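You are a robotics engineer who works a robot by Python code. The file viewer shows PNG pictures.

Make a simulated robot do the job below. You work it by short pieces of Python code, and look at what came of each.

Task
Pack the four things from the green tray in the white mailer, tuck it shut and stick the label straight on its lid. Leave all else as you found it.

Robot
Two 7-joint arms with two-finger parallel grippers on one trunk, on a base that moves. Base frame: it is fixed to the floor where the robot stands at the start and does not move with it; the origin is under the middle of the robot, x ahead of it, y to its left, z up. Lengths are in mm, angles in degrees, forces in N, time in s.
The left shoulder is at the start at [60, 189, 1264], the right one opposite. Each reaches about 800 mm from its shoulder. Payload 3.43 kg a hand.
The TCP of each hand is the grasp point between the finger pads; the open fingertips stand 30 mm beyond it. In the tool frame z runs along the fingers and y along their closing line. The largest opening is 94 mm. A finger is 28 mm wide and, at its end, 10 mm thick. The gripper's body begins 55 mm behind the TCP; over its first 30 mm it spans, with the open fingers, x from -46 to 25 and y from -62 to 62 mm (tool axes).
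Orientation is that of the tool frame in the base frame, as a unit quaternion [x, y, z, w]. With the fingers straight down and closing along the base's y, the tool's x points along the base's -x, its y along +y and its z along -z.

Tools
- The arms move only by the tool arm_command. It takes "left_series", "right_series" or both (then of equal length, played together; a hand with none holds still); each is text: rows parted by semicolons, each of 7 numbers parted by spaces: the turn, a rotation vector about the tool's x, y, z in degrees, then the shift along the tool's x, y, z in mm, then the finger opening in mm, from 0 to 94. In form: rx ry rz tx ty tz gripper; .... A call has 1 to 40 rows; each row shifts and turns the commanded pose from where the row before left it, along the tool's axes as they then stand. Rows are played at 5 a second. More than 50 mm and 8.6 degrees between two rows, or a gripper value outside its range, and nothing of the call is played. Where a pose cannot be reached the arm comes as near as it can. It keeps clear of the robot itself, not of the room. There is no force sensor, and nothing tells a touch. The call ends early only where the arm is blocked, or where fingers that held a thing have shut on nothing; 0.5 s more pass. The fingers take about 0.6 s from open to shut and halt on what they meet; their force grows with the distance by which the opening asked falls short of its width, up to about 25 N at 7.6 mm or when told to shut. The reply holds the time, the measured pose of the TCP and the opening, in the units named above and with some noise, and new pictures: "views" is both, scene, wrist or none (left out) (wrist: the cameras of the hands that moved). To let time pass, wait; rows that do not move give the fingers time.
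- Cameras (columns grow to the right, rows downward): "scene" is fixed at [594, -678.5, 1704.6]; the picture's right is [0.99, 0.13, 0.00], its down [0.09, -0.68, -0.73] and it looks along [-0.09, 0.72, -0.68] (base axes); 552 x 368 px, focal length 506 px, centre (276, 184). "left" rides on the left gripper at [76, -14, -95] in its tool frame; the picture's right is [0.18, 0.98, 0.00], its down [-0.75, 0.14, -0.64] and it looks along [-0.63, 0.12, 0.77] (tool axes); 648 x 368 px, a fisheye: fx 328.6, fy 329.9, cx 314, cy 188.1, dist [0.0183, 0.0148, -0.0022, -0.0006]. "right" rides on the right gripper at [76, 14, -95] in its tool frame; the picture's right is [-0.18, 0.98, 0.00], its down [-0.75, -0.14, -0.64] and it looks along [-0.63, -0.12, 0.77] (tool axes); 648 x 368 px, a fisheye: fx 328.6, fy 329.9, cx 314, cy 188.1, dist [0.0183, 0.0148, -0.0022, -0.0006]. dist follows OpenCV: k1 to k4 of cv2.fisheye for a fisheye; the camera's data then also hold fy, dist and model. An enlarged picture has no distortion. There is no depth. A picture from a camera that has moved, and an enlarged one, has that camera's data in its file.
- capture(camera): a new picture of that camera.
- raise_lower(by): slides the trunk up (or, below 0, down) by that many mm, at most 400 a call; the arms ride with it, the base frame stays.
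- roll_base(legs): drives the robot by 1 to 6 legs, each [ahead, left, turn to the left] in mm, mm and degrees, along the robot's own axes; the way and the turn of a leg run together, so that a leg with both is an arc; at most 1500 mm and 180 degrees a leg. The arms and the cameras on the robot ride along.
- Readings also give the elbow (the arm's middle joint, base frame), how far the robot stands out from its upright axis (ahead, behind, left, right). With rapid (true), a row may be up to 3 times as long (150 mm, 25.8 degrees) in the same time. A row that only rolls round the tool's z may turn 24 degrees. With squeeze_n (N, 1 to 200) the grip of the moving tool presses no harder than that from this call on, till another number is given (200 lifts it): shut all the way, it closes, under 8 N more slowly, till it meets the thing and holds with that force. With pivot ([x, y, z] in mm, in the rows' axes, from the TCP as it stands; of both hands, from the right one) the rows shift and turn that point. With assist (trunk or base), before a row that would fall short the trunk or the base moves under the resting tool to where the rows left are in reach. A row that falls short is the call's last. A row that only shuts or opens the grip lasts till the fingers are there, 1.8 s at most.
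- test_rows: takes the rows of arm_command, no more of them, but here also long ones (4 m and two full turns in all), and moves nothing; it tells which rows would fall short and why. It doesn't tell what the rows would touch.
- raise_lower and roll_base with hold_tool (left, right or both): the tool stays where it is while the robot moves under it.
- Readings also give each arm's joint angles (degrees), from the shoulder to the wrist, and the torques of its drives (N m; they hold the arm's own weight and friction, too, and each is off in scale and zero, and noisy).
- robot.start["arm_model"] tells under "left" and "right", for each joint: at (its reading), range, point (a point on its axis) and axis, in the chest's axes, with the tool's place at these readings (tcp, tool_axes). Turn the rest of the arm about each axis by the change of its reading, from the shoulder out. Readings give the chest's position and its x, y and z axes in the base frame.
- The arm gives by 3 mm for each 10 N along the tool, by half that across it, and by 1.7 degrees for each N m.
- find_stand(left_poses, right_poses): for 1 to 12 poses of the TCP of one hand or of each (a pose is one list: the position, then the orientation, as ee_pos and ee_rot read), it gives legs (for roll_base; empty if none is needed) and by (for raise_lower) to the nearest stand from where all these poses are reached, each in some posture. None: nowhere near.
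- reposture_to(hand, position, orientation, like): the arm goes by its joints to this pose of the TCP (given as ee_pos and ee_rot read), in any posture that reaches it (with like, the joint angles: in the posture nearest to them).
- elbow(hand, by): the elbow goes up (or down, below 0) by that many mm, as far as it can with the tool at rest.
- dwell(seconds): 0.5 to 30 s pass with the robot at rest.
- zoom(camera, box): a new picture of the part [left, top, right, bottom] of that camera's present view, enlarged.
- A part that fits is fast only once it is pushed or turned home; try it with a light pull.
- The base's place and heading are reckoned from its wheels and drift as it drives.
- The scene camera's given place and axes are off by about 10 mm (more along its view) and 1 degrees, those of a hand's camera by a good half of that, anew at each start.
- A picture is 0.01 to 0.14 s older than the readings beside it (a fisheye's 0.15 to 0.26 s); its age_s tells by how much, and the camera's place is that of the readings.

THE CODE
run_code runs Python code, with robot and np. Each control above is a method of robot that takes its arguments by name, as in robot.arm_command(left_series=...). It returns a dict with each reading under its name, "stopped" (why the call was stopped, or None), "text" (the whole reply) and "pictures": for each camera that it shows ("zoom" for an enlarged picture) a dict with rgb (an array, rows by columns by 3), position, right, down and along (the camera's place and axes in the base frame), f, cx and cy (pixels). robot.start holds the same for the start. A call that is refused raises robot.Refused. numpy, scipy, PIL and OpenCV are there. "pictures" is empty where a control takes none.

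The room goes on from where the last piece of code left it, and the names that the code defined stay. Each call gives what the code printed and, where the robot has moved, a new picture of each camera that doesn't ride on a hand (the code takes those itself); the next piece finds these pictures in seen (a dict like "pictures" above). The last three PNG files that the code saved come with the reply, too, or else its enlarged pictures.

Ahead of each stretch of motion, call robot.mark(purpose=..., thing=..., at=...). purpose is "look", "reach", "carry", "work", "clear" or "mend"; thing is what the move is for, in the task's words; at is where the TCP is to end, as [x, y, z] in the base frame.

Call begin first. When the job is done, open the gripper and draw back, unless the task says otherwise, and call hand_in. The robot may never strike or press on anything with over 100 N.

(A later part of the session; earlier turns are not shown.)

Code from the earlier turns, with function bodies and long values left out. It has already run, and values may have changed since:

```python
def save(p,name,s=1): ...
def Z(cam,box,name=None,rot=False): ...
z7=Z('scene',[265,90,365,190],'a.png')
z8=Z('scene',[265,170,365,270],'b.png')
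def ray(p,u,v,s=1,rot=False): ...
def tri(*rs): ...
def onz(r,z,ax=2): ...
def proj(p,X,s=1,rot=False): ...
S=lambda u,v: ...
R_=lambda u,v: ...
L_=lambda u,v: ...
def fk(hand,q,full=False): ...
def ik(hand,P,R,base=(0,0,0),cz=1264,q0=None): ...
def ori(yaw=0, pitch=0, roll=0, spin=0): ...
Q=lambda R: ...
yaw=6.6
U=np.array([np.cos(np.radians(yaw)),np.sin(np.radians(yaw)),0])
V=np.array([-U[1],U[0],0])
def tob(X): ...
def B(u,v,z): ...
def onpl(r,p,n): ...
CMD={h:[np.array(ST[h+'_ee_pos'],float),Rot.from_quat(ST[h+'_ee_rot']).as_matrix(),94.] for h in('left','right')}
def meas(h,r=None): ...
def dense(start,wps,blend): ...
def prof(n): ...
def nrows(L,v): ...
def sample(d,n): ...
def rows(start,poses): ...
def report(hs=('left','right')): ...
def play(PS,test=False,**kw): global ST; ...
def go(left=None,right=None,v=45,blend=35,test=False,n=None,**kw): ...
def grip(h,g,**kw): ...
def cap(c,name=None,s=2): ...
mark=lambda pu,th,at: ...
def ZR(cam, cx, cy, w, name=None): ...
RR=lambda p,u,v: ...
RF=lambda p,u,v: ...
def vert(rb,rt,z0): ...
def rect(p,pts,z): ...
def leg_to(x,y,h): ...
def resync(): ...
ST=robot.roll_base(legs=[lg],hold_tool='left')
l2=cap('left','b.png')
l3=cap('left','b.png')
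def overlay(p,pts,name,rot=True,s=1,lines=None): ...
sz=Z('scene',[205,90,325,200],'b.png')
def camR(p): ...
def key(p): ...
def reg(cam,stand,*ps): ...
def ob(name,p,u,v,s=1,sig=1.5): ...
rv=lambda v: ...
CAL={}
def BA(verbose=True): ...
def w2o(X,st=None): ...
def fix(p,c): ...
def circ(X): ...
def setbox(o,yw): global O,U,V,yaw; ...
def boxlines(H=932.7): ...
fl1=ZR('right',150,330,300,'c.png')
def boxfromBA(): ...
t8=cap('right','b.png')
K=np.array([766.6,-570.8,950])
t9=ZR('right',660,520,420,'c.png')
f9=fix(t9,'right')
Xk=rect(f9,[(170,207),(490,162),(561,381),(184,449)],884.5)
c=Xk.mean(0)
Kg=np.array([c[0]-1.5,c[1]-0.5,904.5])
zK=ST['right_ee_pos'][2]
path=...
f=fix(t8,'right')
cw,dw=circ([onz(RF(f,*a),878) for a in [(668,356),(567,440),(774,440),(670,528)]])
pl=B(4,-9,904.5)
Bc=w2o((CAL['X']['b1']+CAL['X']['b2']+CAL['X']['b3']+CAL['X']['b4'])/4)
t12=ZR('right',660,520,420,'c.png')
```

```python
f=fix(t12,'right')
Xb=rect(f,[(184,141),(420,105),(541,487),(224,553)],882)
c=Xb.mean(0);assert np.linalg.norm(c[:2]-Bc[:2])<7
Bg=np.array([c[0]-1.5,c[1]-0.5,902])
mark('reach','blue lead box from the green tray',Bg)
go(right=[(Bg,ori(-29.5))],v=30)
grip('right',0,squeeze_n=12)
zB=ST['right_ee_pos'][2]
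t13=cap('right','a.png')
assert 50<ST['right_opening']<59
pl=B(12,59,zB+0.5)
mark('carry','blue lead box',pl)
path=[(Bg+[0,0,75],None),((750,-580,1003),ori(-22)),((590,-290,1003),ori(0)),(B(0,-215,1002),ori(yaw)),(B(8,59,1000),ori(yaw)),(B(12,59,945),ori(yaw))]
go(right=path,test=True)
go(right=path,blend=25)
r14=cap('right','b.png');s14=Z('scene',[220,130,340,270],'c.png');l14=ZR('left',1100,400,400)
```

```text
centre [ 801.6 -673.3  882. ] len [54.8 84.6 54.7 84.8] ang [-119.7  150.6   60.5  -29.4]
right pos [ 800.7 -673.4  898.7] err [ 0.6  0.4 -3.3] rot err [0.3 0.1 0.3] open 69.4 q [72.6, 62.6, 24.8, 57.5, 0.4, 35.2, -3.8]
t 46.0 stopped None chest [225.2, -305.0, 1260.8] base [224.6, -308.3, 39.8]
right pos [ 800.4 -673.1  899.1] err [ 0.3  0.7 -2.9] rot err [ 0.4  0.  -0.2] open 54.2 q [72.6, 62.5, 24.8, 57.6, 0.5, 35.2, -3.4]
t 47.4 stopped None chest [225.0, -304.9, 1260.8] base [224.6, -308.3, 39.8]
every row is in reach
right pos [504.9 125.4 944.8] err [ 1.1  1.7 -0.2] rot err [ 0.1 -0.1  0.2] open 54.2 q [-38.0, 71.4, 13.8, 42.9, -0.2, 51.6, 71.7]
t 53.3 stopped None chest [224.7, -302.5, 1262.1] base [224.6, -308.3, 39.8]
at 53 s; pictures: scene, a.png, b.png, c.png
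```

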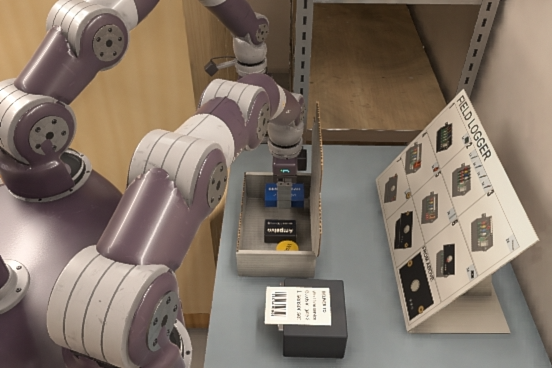

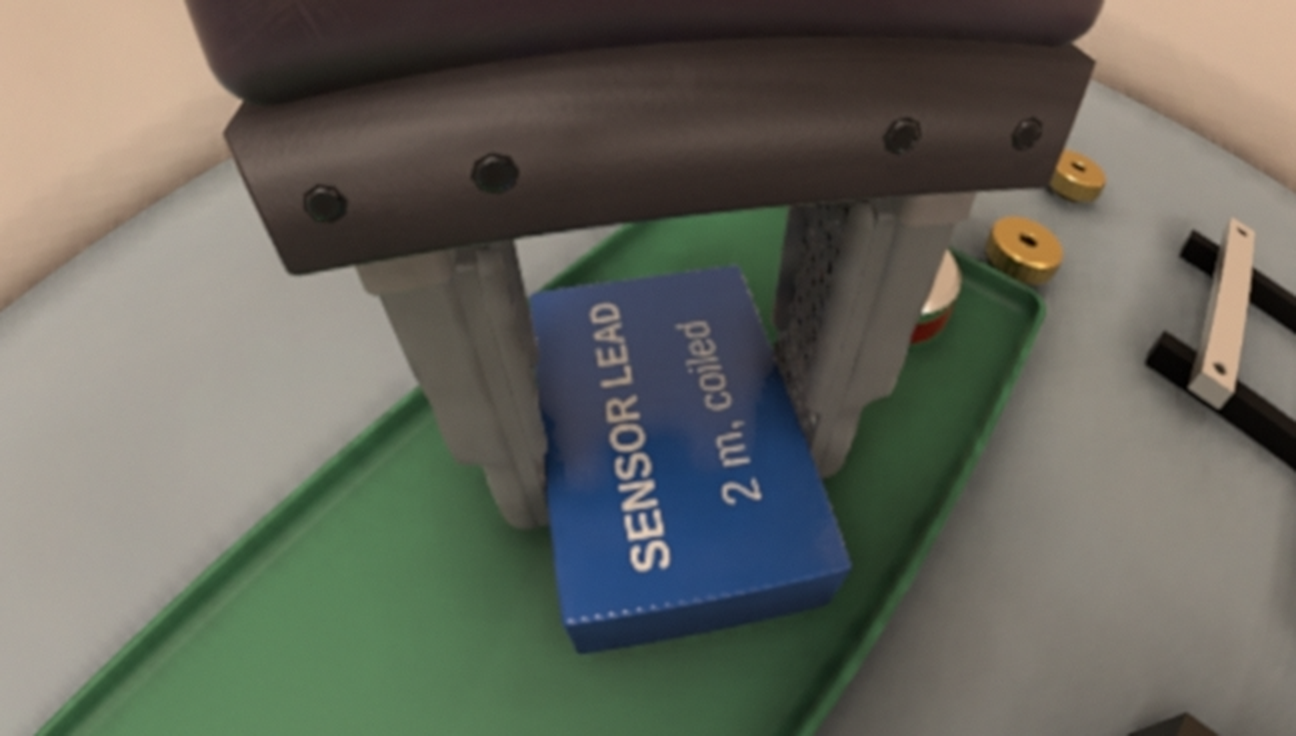

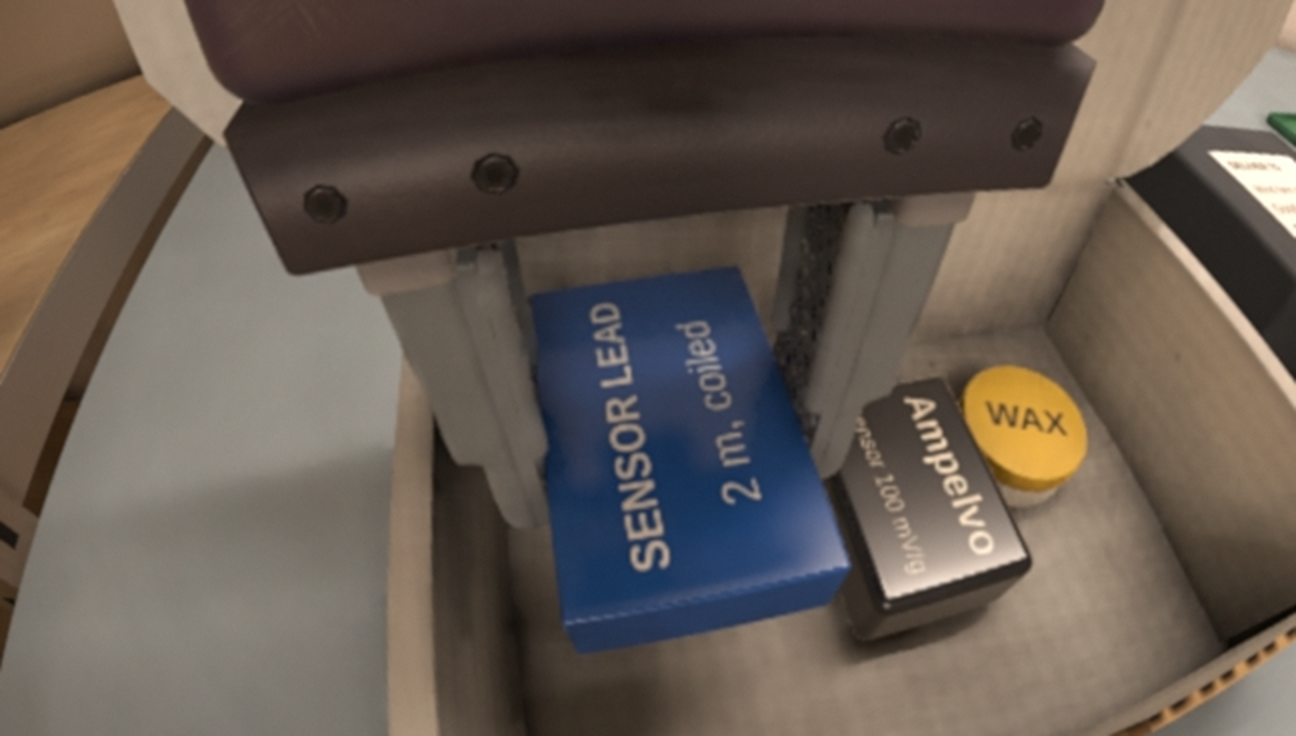

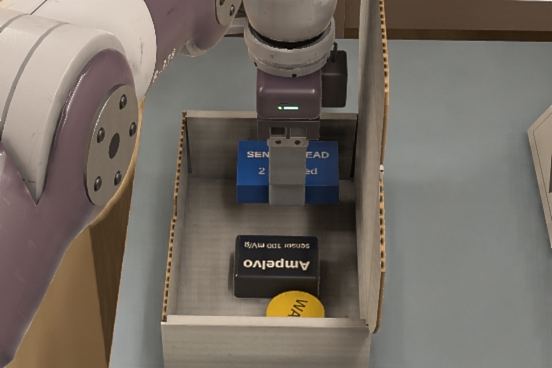

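```python
fl2=ZR('right',1170,130,260);fl3=ZR('right',170,130,260)
pl=B(12,58,899.5)
mark('carry','blue lead box',pl)
go(right=[(pl,None)],v=25)
mark('clear','blue lead box',B(8,58,990))
grip('right',61)
t15=cap('right','b.png')
Mc=w2o(CAL['X']['stud']);Mc[2]=950;print(Mc)
mark('reach','pot magnet from the green tray',Mc)
go(right=[(B(10,58,975),None),(B(5,25,998),None),(B(0,-215,1000),ori(-5)),((590,-290,1000),ori(-20)),(Mc+[-15,35,35],ori(-74),58),(Mc,ori(-79),58)],blend=25,v=48)
r16=cap('right','a.png');t16=ZR('right',660,520,420,'c.png')
```

```text
right pos [505.1 123.1 899.9] err [1.2 0.4 0.4] rot err [ 0.1 -0.1  0.2] open 54.2 q [-38.0, 79.4, 12.3, 37.9, -0.2, 50.1, 71.8]
t 54.2 stopped None chest [224.8, -302.4, 1262.1] base [224.6, -308.3, 39.8]
right pos [505.2 123.6 900. ] err [1.3 0.9 0.5] rot err [ 0.  -0.1  0.2] open 61.2 q [-38.0, 79.7, 11.9, 37.5, -0.2, 50.5, 71.8]
t 54.7 stopped None chest [224.7, -302.5, 1262.1] base [224.6, -308.3, 39.8]
[ 799.5 -757.3  950. ]
right pos [ 800.7 -756.7  949.8] err [ 1.2  0.6 -0.2] rot err [ 0.1 -0.1  0. ] open 58.1 q [80.2, 67.0, 17.0, 47.1, 0.3, 48.9, 38.5]
t 60.8 stopped None chest [226.8, -305.6, 1261.2] base [224.6, -308.3, 39.8]
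at 61 s; pictures: scene, b.png, a.png, c.png
```

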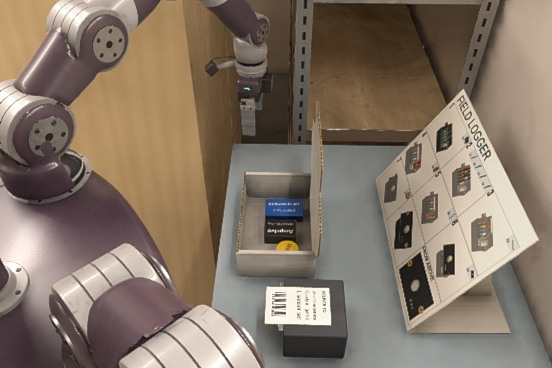

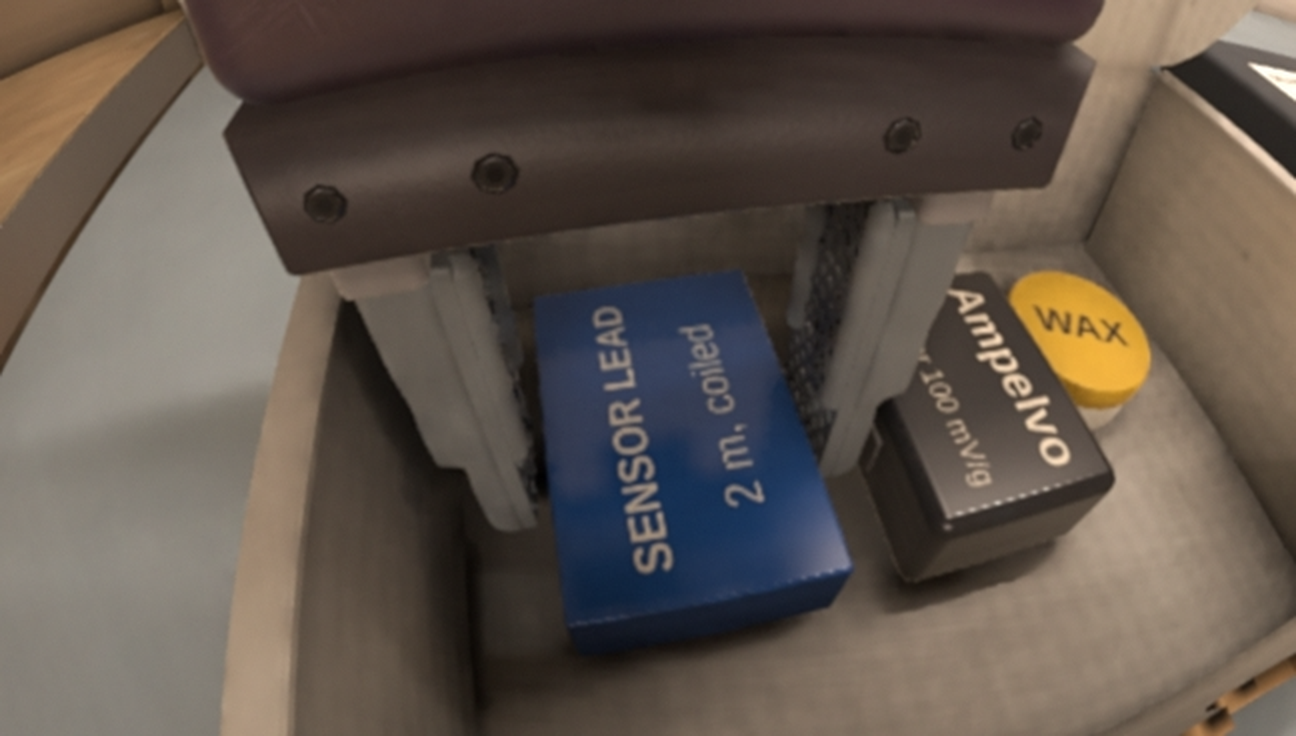

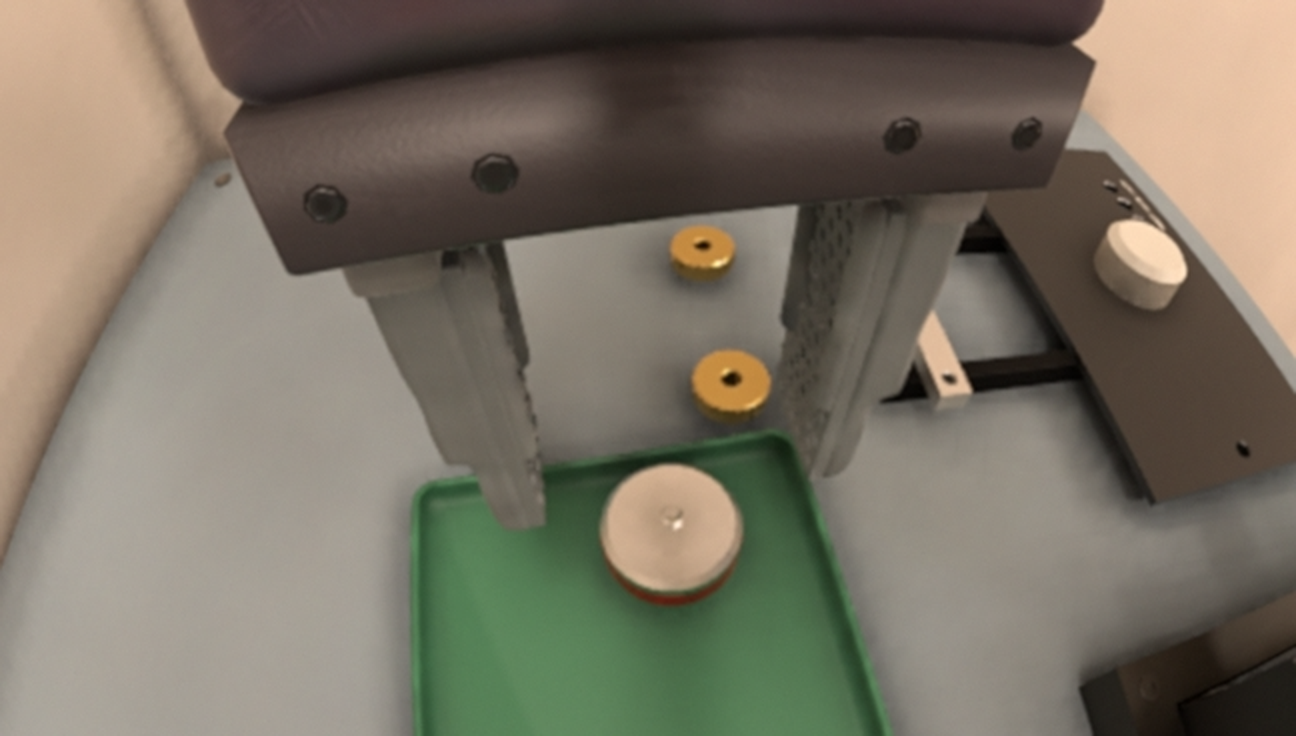

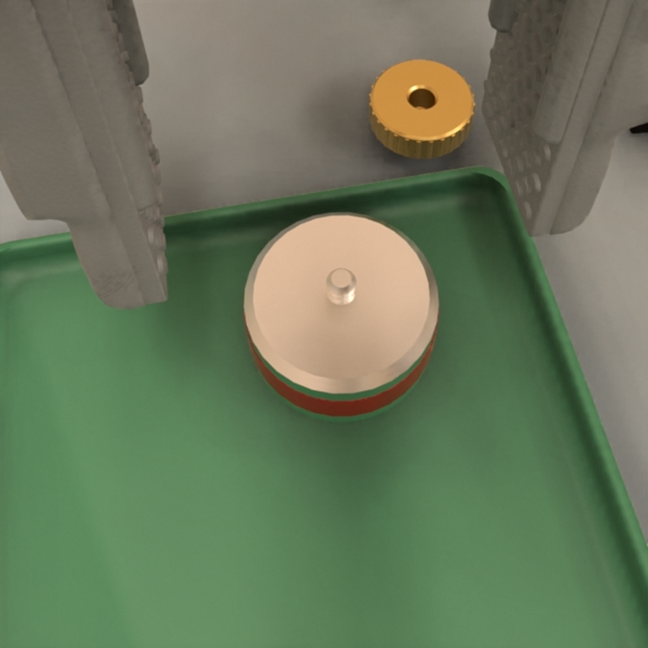

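```python
f=fix(t16,'right')
c,d=circ([onz(RR(f,*a),875) for a in [(341,212),(244,303),(439,303),(341,394)]]);print(c,d,onz(RR(f,560,320),871))
assert np.linalg.norm(c-Mc[:2])<7
Mg=np.array([c[0]-0.8,c[1]-0.5,897.5])
mark('reach','pot magnet from the green tray',Mg)
go(right=[(Mg+[0,0,25],None,52),(Mg,None,52)],v=25)
grip('right',0,squeeze_n=18)
zM=ST['right_ee_pos'][2]
t17=cap('right','a.png')
assert 35<ST['right_opening']<44
pl=B(-26,-71,zM+0.3)
mark('carry','pot magnet',pl)
path=[(Mg+[0,0,78],None),((752,-660,1003),ori(-66)),((590,-290,1003),ori(-20)),(B(0,-215,1002),ori(-5)),(B(-24,-71,995),ori(yaw)),(B(-26,-71,935),ori(yaw))]
go(right=path,blend=25,v=48)
r18=cap('right','b.png');s18=Z('scene',[220,130,340,270],'c.png')
```

```text
[ 799.8 -757.7] 40.391278991394344 [ 754.2 -754.4  871. ]
right pos [ 801.9 -756.6  896.6] err [ 2.9  1.6 -0.9] rot err [ 0.2 -0.1  0. ] open 51.3 q [80.1, 76.3, 15.3, 41.1, 0.4, 47.2, 38.6]
t 62.0 stopped None chest [226.8, -305.6, 1261.2] base [224.6, -308.3, 39.8]
right pos [ 801.5 -756.3  895.1] err [ 2.5  1.9 -2.4] rot err [ 0.1  0.2 -0.1] open 39.2 q [80.0, 76.5, 15.1, 41.0, 0.1, 47.6, 38.9]
t 63.3 stopped None chest [227.0, -305.8, 1261.2] base [224.6, -308.3, 39.8]
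right pos [480.5  -6.7 934.2] err [ 0.3  3.  -0.8] rot err [-0.1 -0.2  0. ] open 39.2 q [-37.6, 42.5, 36.5, 77.1, -0.7, 23.7, 72.0]
t 68.7 stopped None chest [223.2, -303.7, 1260.2] base [224.6, -308.3, 39.8]
at 69 s; pictures: scene, a.png, b.png, c.png
```

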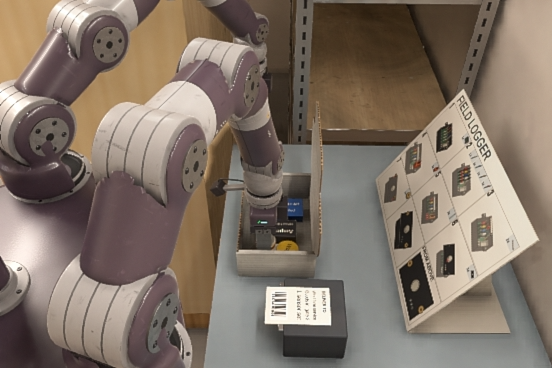

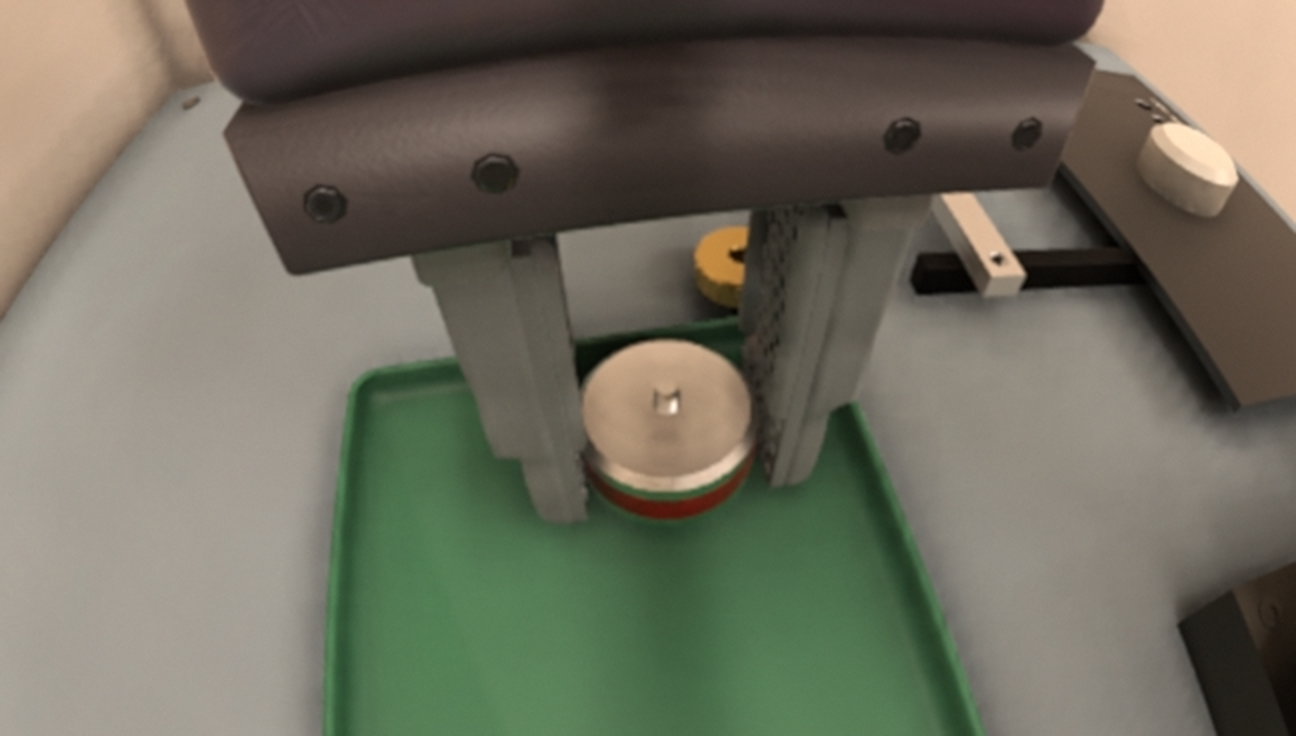

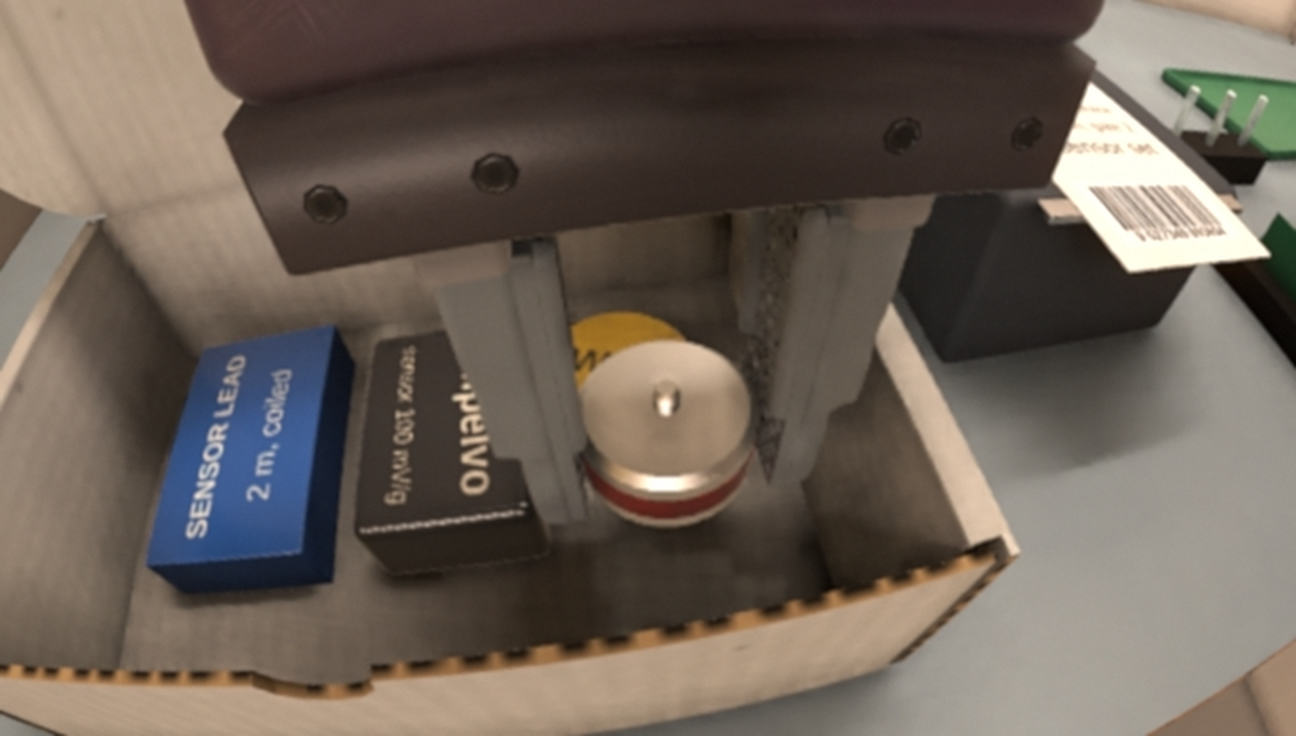

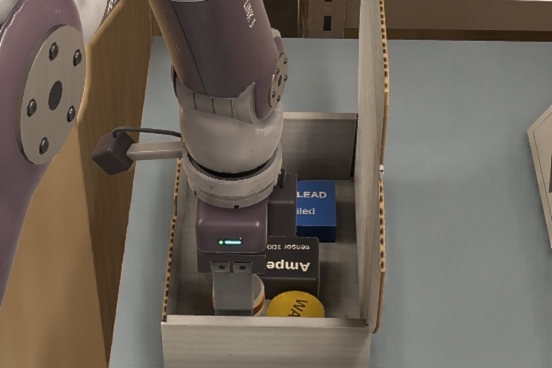

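```python
cr=ZR('right',960,560,240,'a.png');lab2=ZR('right',1150,200,290,'b.png')
pl=B(-25,-71.5,895.7)
mark('carry','pot magnet',pl)
go(right=[(pl,None)],v=25)
mark('clear','pot magnet',B(-25,-71,990))
grip('right',46)
t19=cap('right','c.png')
# flap outlines on the lid's inner plane
for p,pts,s in [(fl1,[(452,413),(416,410),(330,400),(230,378),(120,343),(0,300),(300,272),(50,40)],1),(r14,[(1128,178),(1180,142),(1230,92),(1275,48),(1294,5),(1165,40),(222,143),(150,85),(118,5)],2),(r18,[(0,193),(50,212),(65,90)],2)]:
    f=fix(p,'right');print([tob(onpl(ray(f,*a,s,True),B(75,0,0),U))[1:] for a in pts])
```

```text
right pos [483.8  -7.2 893.9] err [ 2.5  2.9 -1.8] rot err [-0.1 -0.2  0. ] open 39.2 q [-37.2, 49.1, 36.8, 72.7, -0.7, 21.2, 71.6]
t 69.5 stopped None chest [223.4, -303.5, 1260.2] base [224.6, -308.3, 39.8]
right pos [482.9  -8.2 894.5] err [ 1.6  1.9 -1.2] rot err [-0.1 -0.2  0. ] open 46.2 q [-37.3, 49.1, 36.8, 72.7, -0.8, 21.2, 71.9]
t 70.1 stopped None chest [223.1, -303.9, 1260.2] base [224.6, -308.3, 39.8]
[array([106.2, 935.4]), array([113.4, 938.4]), array([129. , 946.4]), array([142.9, 958.3]), array([153.6, 972.9]), array([162.4, 987.8]), array([105.7, 986.3]), array([ 105.3, 1037.2])]
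[array([-119.6,  934.9]), array([-139.9,  951.1]), array([-156.2,  973.9]), array([-172.5,  994.4]), array([-172.5, 1012.2]), array([-107.6,  989.2]), array([157.3, 976.9]), array([169.3, 996.7]), array([ 168.8, 1017.3])]
[array([144.7, 956.2]), array([127.9, 942.5]), array([ 94.6, 981.3])]
at 70 s; pictures: scene, a.png, b.png, c.png
```

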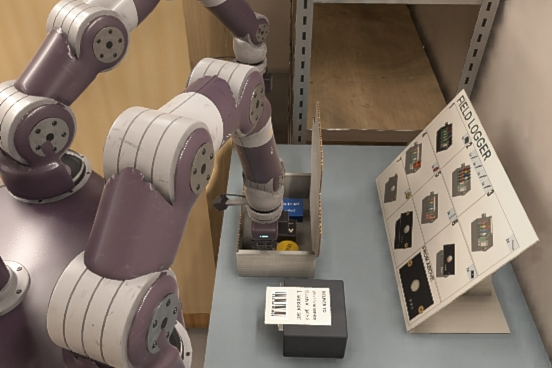

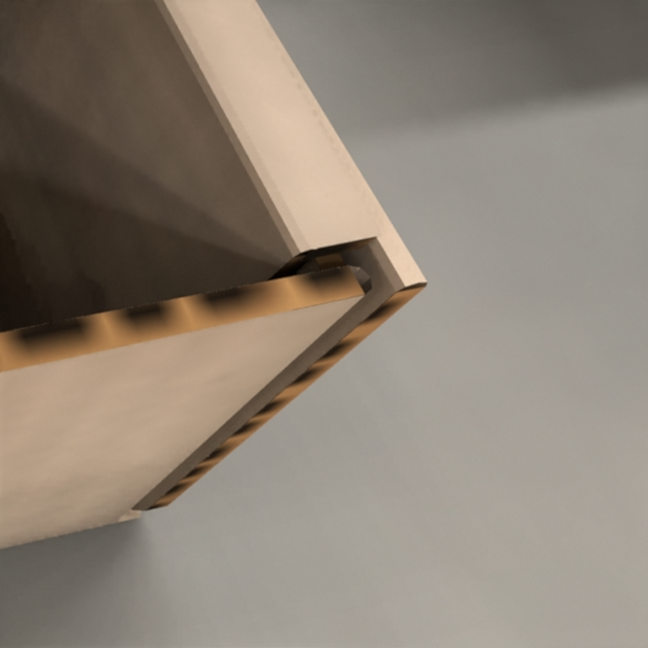

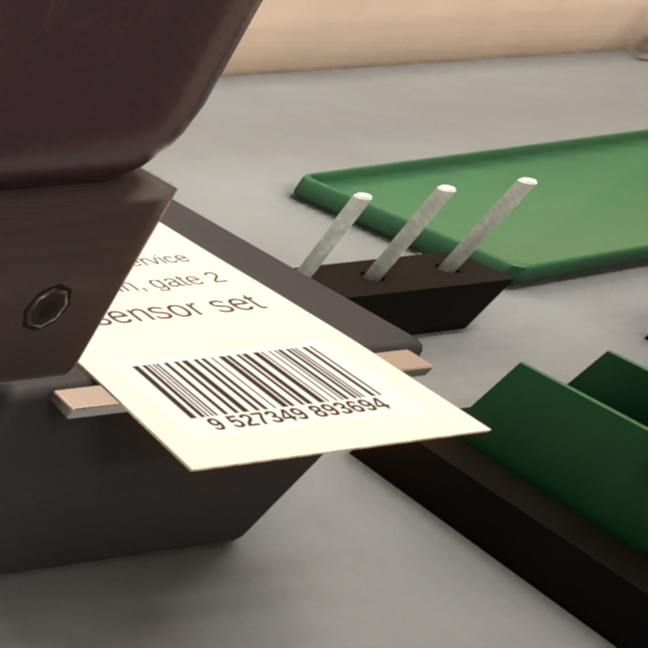

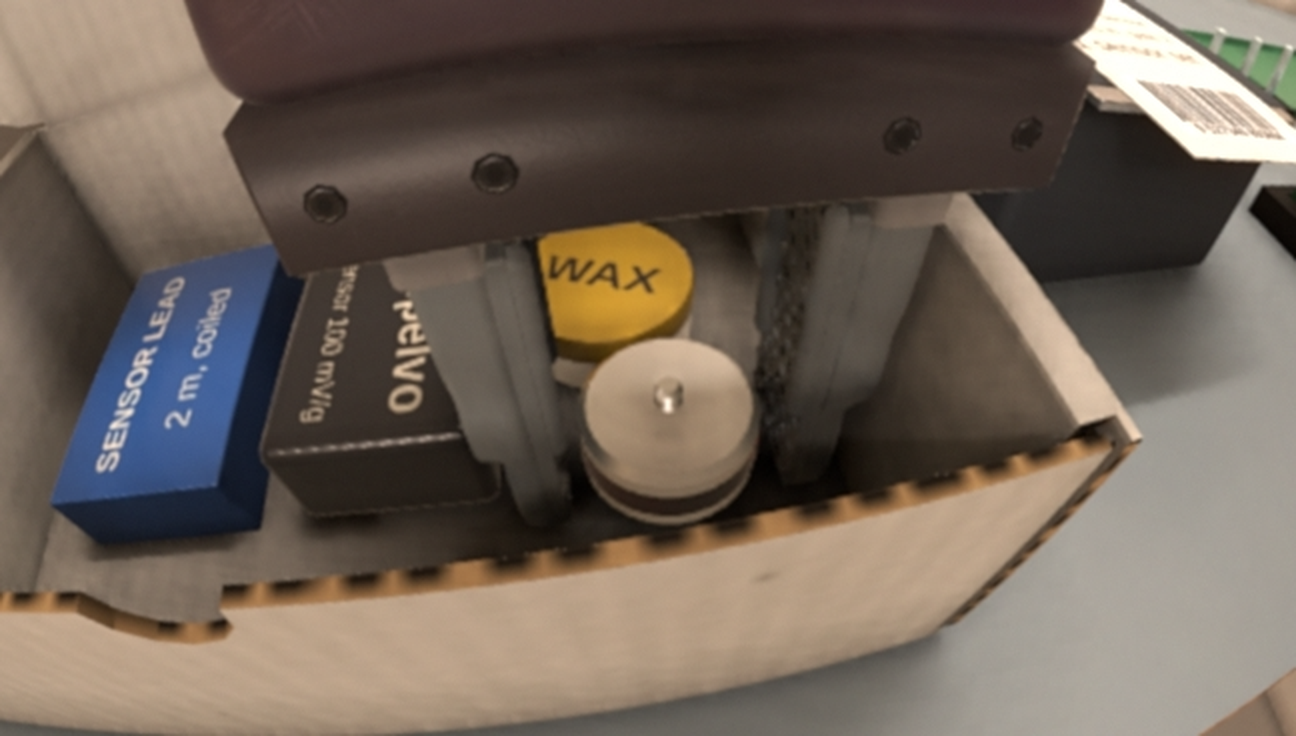

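```python
reg('right',1,r18,r14)
for a in [('FRT',cr,427,284,1,4),('FRB',cr,165,512,1,8),('L3',lab2,492,430),('L4',lab2,191,470),('pin1',lab2,362,196),('pin3',lab2,527,181),('BLT',r18,92,220,2,1),('notchL',r18,253,673,2,1.5),('BRT',r14,1127,179,2,1),('iBRB',r14,1047,326,2,1)]: ob(*a)
BA(False);boxfromBA()
f7,f8=fix(z7,'scene'),fix(z8,'scene')
for n,r,vs in [('tuck top far',ray(f7,574,87,2),(85,95)),('tuck top near',ray(f7,604,550,2),(-85,-95)),('dust far top',ray(f7,544,200,2),(170,)),('crease near',ray(f8,591,176,2),(-107,)),('dust near top in',ray(f8,590,208,2),(-108,)),('dust near top out',ray(f8,595,465,2),(-170,))]:
    print(n,[tob(onpl(r,B(0,v,0),V)) for v in vs])
fl_2,fl_3,fsz=fix(l2,'left'),fix(l3,'left'),fix(sz,'scene')
# shelf upright: vertical edge, intersect in plan
def plan(r): o,d=r;d=d*[1,1,0];return o*[1,1,0],d/np.linalg.norm(d)
print('upright',tob(tri(plan(RF(fl_2,178,267)),plan(ray(fsz,789,175,2)))[0]),'table left edge',tob(onz(RF(fl_3,500,400),859)))
def W_(u,v,z): return B(u,v,z)
def chestgap(hand,q):
    P,R,pts=fk(hand,q,True);S=np.concatenate([np.linspace(pts[4],pts[5],6),np.linspace(pts[5],P-60*R[:,2],5)])
    dr=np.hypot(S[:,0],S[:,1]*225/275)-225;dz=np.maximum(S[:,2]+50,-175-S[:,2])
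    return np.min(np.where((dr>0)&(dz>0),np.hypot(dr,dz),np.maximum(dr,dz)))-50
KP=[('left',B(76,156,1055),ori(yaw-90,15),None),('left',B(28,93,1055),ori(yaw+15,15),None),('left',B(92,40,1120),ori(yaw,15),None),('left',B(-35,40,965),ori(yaw,0),None),
('right',B(76,-156,1100),ori(yaw+90,15),None),('right',B(28,-93,1055),ori(yaw-15,15),None),('right',B(76,-20,1185),ori(yaw,0,0,-90),None),('right',B(22,-20,1073),ori(yaw,102,0,-90),[0,40,30,90,0,-80,90]),('right',B(-105,-20,950),ori(yaw,75,0,-90),[0,40,30,90,0,-80,90]),('right',B(-60,-235,931),ori(yaw,90,0,-90),[0,40,30,90,0,-80,90]),('right',B(-110,0,955),ori(yaw,82,0,-90),[0,40,30,90,0,-80,90])]
for b,cz in [((0,-70,6),1400),((-40,-70,6),1400),((40,-70,6),1400),((0,-70,6),1340),((20,-120,15),1400),((0,-70,0),1400)]:
    print(b,cz)
    for h,P,R,q0 in KP:
        q,e1,e2=ik(h,P,R,b,cz,q0);print('  ',h,q.round(),round(e1),round(e2,1),'gap',round(chestgap(h,q)))
```

```text
{'scene': array([ 4.8 ,  6.21, -0.81,  0.5 , -0.39, -0.43]), 'left': array([-0.7 , -1.51,  4.73, -0.02, -0.79,  0.01]), 'right': array([-0.49, -0.41, -4.1 ,  0.01,  0.14,  0.28])} [[0.   0.   0.  ]
 [2.   1.74 0.19]] sd [5.47 5.38 5.06 0.27 0.28 0.28 0.77 0.87 0.98 0.29 0.23 0.17 0.63 0.55 1.05 0.15 0.16 0.1  0.75 0.97 0.11]
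[498.4  62.7   0. ] 6.2694607074292685 {'FLT': array([-78.5, 120.7, 932.6]), 'FRT': array([ -77.7, -119.8,  932.6]), 'BLT': array([ 78.5, 119.8, 932.5]), 'BRT': array([  77.7, -120.7,  932.8]), 'iBLB': array([ 73.1, 111.3, 861. ]), 'iBRB': array([  73.2, -111.8,  861.1]), 'notchL': array([-75.9,  11.2, 931.9]), 'L1': array([  99.2, -197.7,  931.4]), 'L2': array([  98.9, -274.5,  931.2]), 'L3': array([ -15.9, -273.6,  930.9]), 'L4': array([ -15.2, -196.8,  931.3])}
tuck top far [array([  76.9,   85. , 1150.2]), array([  77.6,   95. , 1143.6])]
tuck top near [array([  78.7,  -85. , 1133.1]), array([  77.7,  -95. , 1141.6])]
dust far top [array([  76.4,  170. , 1054.3])]
crease near [array([  77.7, -107. , 1084.2])]
dust near top in [array([  78. , -108. , 1074.5])]
dust near top out [array([  78.1, -170. , 1051.1])]
upright [ 53.1 360.5   0. ] table left edge [ 41.4 321.5 859. ]
(0, -70, 6) 1400
   left [  11.   76.   10.   49.   19.   50. -114.] 0 0.0 gap 227
   left [ -4.  46.  42.  65. -22.  13.  40.] 0 0.0 gap 159
   left [-8. 56. 16. 69. -5. 24. 13.] 0 0.0 gap 194
   left [-9. 69. 23. 71.  0. 17. 10.] 0 0.0 gap 154
   right [  -7.   71.    3.   62. -159.  -45.   81.] 0 0.0 gap 205
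   right [ -24.   70.    0.   83.  148.  -18. -112.] 0 0.0 gap 143
   right [-26.  73. -12.  60.   0.  55. 115.] 8 4.2 gap 183
   right [-43.  93.  23.  55.  42. -95.  84.] 0 0.0 gap 31
   right [-60.  94.  28.  63.  59. -77.  94.] 0 0.0 gap -11
   right [ -10.  110.   31.   54.   10. -105.   93.] 0 0.0 gap 95
   right [-64. 100.  24.  56.  63. -82.  91.] 0 0.0 gap 8
(-40, -70, 6) 1400
   left [  10.   92.  -12.   47.   18.   55. -110.] 4 2.0 gap 234
   left [ -4.  58.  26.  66. -17.  17.  35.] 0 0.0 gap 180
   left [-8. 66.  9. 57. -4. 33. 11.] 0 0.0 gap 204
   left [-9. 75. 17. 62.  0. 25.  9.] 0 0.0 gap 169
   right [ -6.  86. -12.  50.  18.  55. -95.] 1 0.5 gap 213
   right [-22.  68.  14.  61. -20.  26.  54.] 0 0.0 gap 152
   right [-24.  77. -12.  53.   0.  55. 113.] 16 8.1 gap 186
   right [-38.  98.  17.  49.  37. -90.  80.] 0 0.0 gap 54
   right [-53.  95.  26.  60.  53. -76.  91.] 0 0.0 gap -5
   right [ -7. 111.  26.  51.   7. -99.  91.] 0 0.0 gap 106
   right [-57. 102.  22.  54.  57. -81.  88.] 0 0.0 gap 8
(40, -70, 6) 1400
   left [  12.   65.   20.   59.   22.   42. -119.] 0 0.0 gap 216
   left [ -4.  33.  62.  61. -26.  11.  44.] 0 0.0 gap 130
   left [-8. 48. 22. 78. -7. 17. 15.] 0 0.0 gap 184
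   left [-10.  63.  29.  78.   0.   9.  10.] 0 0.0 gap 139
   right [  -8.   63.    6.   75. -154.  -37.   77.] 0 0.0 gap 195
   right [-27.  48.  39.  66. -34.  18.  73.] 0 0.0 gap 110
   right [-28.  69. -12.  67.   0.  55. 117.] 1 0.5 gap 180
   right [-48.  90.  27.  58.  47. -99.  87.] 0 0.0 gap 6
   right [-68.  93.  30.  64.  66. -78.  97.] 0 0.0 gap -10
   right [ -15.  110.   35.   56.   15. -110.   95.] 0 0.0 gap 87
   right [-71.  99.  26.  58.  70. -83.  93.] 0 0.0 gap 8
(0, -70, 6) 1340
   left [  11.   66.   11.   55.   19.   52. -113.] 0 0.0 gap 233
   left [ -4.  40.  34.  77. -19.  15.  37.] 0 0.0 gap 176
   left [-8. 49. 15. 72. -4. 30. 12.] 0 0.0 gap 210
   left [-9. 57. 25. 79.  0. 19. 10.] 0 0.0 gap 155
   right [ -7.  60.   9.  61.  20.  50. -96.] 0 0.0 gap 214
   right [-24.  51.  21.  74. -23.  24.  59.] 0 0.0 gap 151
   right [-26.  64. -12.  66.   0.  55. 115.] 12 6.8 gap 203
   right [-43.  78.  29.  66.  42. -97.  85.] 0 0.0 gap 36
   right [-60.  79.  34.  74.  58. -79.  97.] 0 0.0 gap -52
   right [ -10.   93.   41.   66.   11. -110.   94.] 0 0.0 gap 69
   right [-64.  84.  32.  68.  63. -84.  94.] 0 0.0 gap -52
(20, -120, 15) 1400
   left [   6.   90.  -12.   51.   18.   55. -115.] 2 0.8 gap 228
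   left [ -7.  53.  31.  70. -16.  12.  29.] 0 0.0 gap 165
   left [-12.  59.  14.  66.  -2.  26.   4.] 0 0.0 gap 189
   left [-12.  70.  22.  69.   0.  19.   3.] 0 0.0 gap 152
   right [  -3.   64.    6.   75. -154.  -36.   81.] 0 0.0 gap 205
   right [-22.  68.  -0.  90. 138. -16. -95.] 0 0.0 gap 144
   right [-22.  71. -12.  64.   0.  55. 121.] 4 2.1 gap 193
   right [-43.  93.  23.  55.  51. -96.  82.] 0 0.0 gap 30
   right [-62.  96.  25.  61.  70. -75.  91.] 0 0.0 gap -12
   right [ -19.  110.   34.   55.   29. -107.   99.] 0 0.0 gap 84
   right [-65. 102.  21.  54.  74. -81.  87.] 0 0.0 gap 8
(0, -70, 0) 1400
   left [  18.   70.   15.   54.   21.   46. -117.] 0 0.0 gap 229
   left [  3.  40.  52.  64. -24.  12.  41.] 0 0.0 gap 157
   left [-1. 52. 19. 74. -6. 20. 13.] 0 0.0 gap 201
   left [-3. 66. 26. 75.  0. 13.  9.] 0 0.0 gap 161
   right [ -13.   76.    0.   53. -161.  -51.   84.] 0 0.0 gap 194
   right [-30.  64.  18.  64. -23.  24.  59.] 0 0.0 gap 124
   right [-31.  75. -12.  56.   0.  55. 115.] 13 6.5 gap 166
   right [-47.  96.  19.  51.  40. -92.  81.] 0 0.0 gap 20
   right [-63.  95.  26.  61.  56. -76.  92.] 0 0.0 gap -12
   right [ -17.  110.   29.   53.   11. -101.   92.] 0 0.0 gap 90
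   right [-67. 102.  22.  55.  61. -81.  88.] 0 0.0 gap 8
at 70 s; pictures: none, as the robot has not moved
```

```python
mark('clear','pot magnet',CMD['right'][0]+[0,0,135])
ST=robot.raise_lower(by=135);resync();report()
lg=leg_to(10,-70,6);print(lg)
mark('reach','side flaps of the white mailer',CMD['right'][0])
ST=robot.roll_base(legs=[lg],hold_tool='both');resync();report()
r20=cap('right','a.png');l20=cap('left','b.png');s20=Z('scene',[190,80,370,280],'c.png')
```

```text
left pos [ 408.3  291.3 1159. ] err [0. 0. 0.] rot err [0. 0. 0.] open 94.1 q [17.8, 55.9, -0.2, 82.8, 0.0, 41.6, -57.7]
right pos [ 483.4   -7.8 1027.7] err [0. 0. 0.] rot err [0. 0. 0.] open 46.2 q [-37.3, 49.2, 37.8, 71.5, -0.8, 21.4, 71.9]
t 72.4 stopped None chest [224.3, -302.8, 1396.1] base [224.6, -308.3, 39.8]
[-106.49566589676061, 307.4634390670149, -33.8]
left pos [ 410.8  286.5 1160.6] err [0. 0. 0.] rot err [0. 0. 0.] open 94.1 q [18.3, 40.8, 8.1, 105.2, 0.2, 25.9, -25.0]
right pos [ 484.4  -14.9 1030.5] err [0. 0. 0.] rot err [0. 0. 0.] open 46.2 q [-25.1, 57.7, 30.5, 61.2, 0.0, 30.6, 25.0]
t 79.3 stopped None chest [9.3, -69.1, 1396.2] base [7.4, -66.9, 6.0]
at 79 s; pictures: scene, a.png, b.png, c.png
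```

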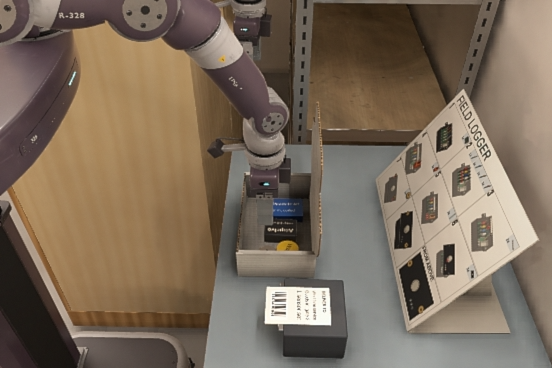

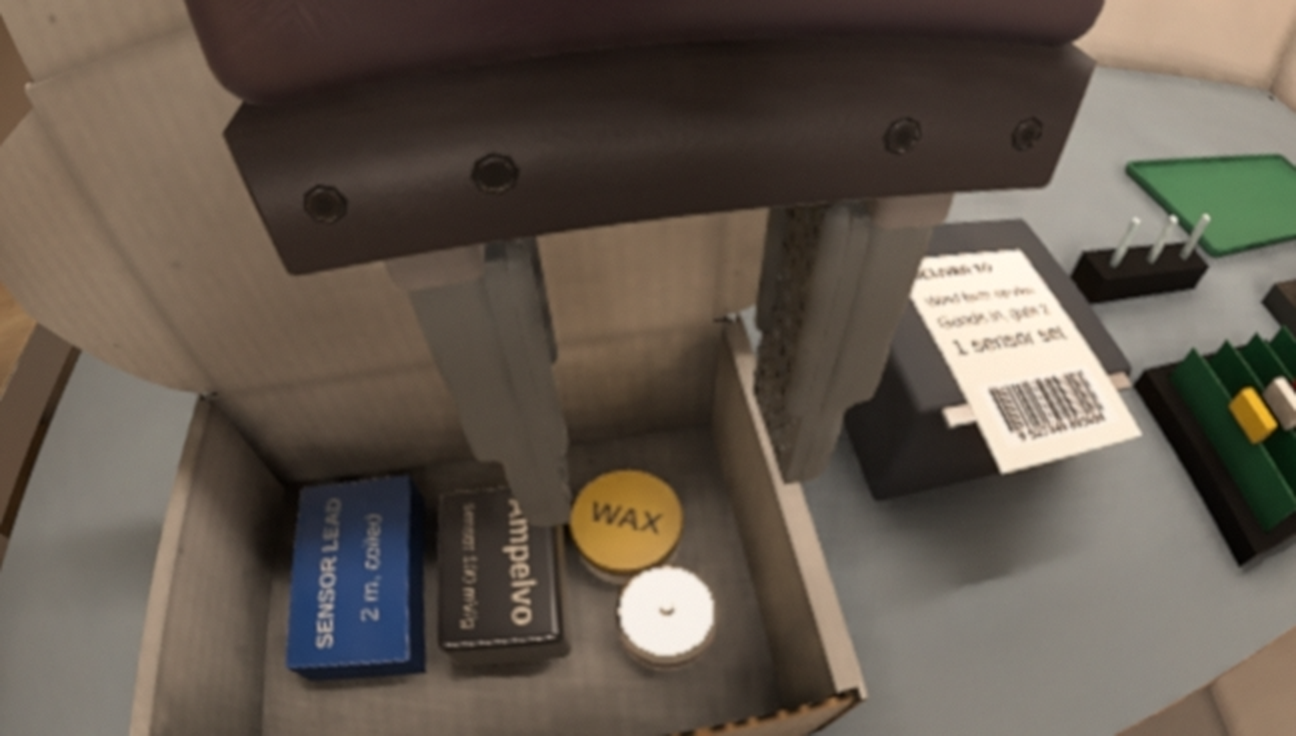

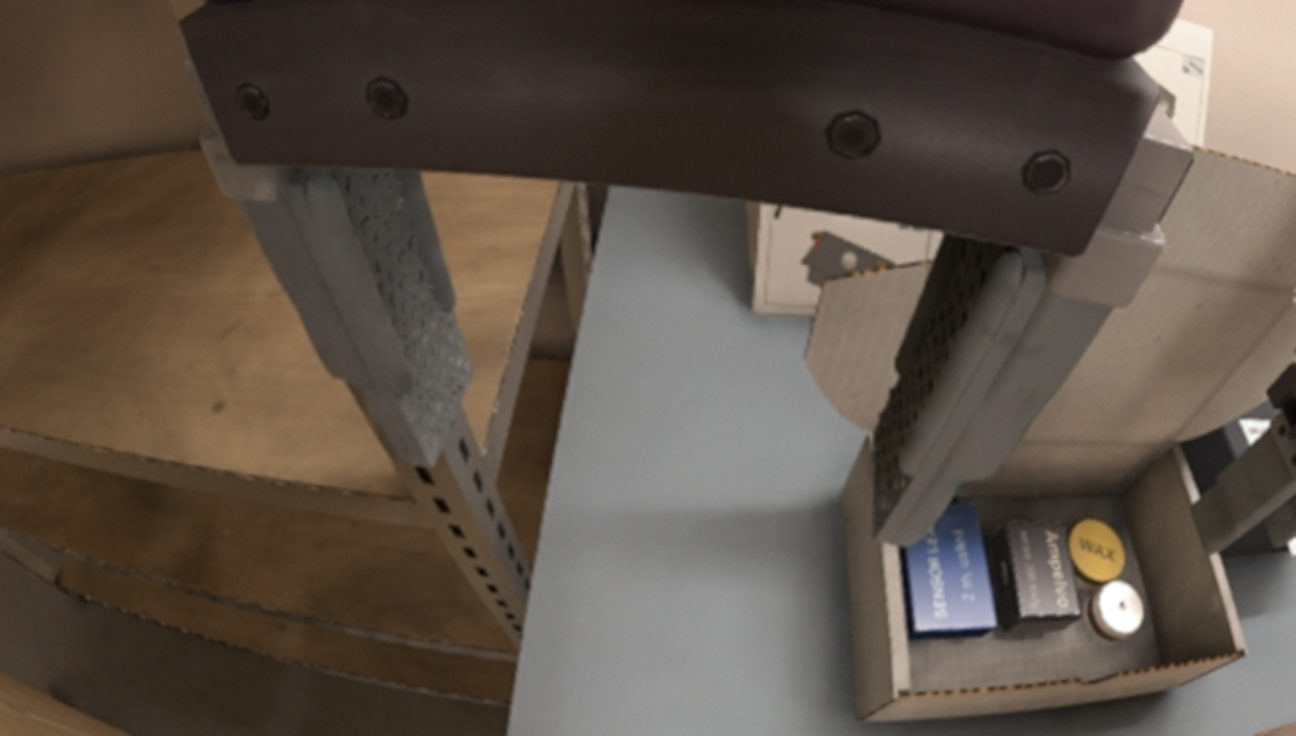

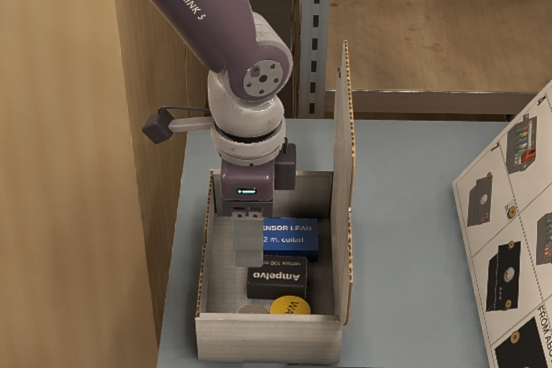

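```python
l21=ZR('left',1040,480,500);overlay(l21,None,'a.png',s=2)
r21=ZR('right',930,470,500);overlay(r21,None,'b.png',s=2)
r22=ZR('right',210,250,420,'c.png')
```

```text
at 79 s; pictures: a.png, b.png, c.png
```

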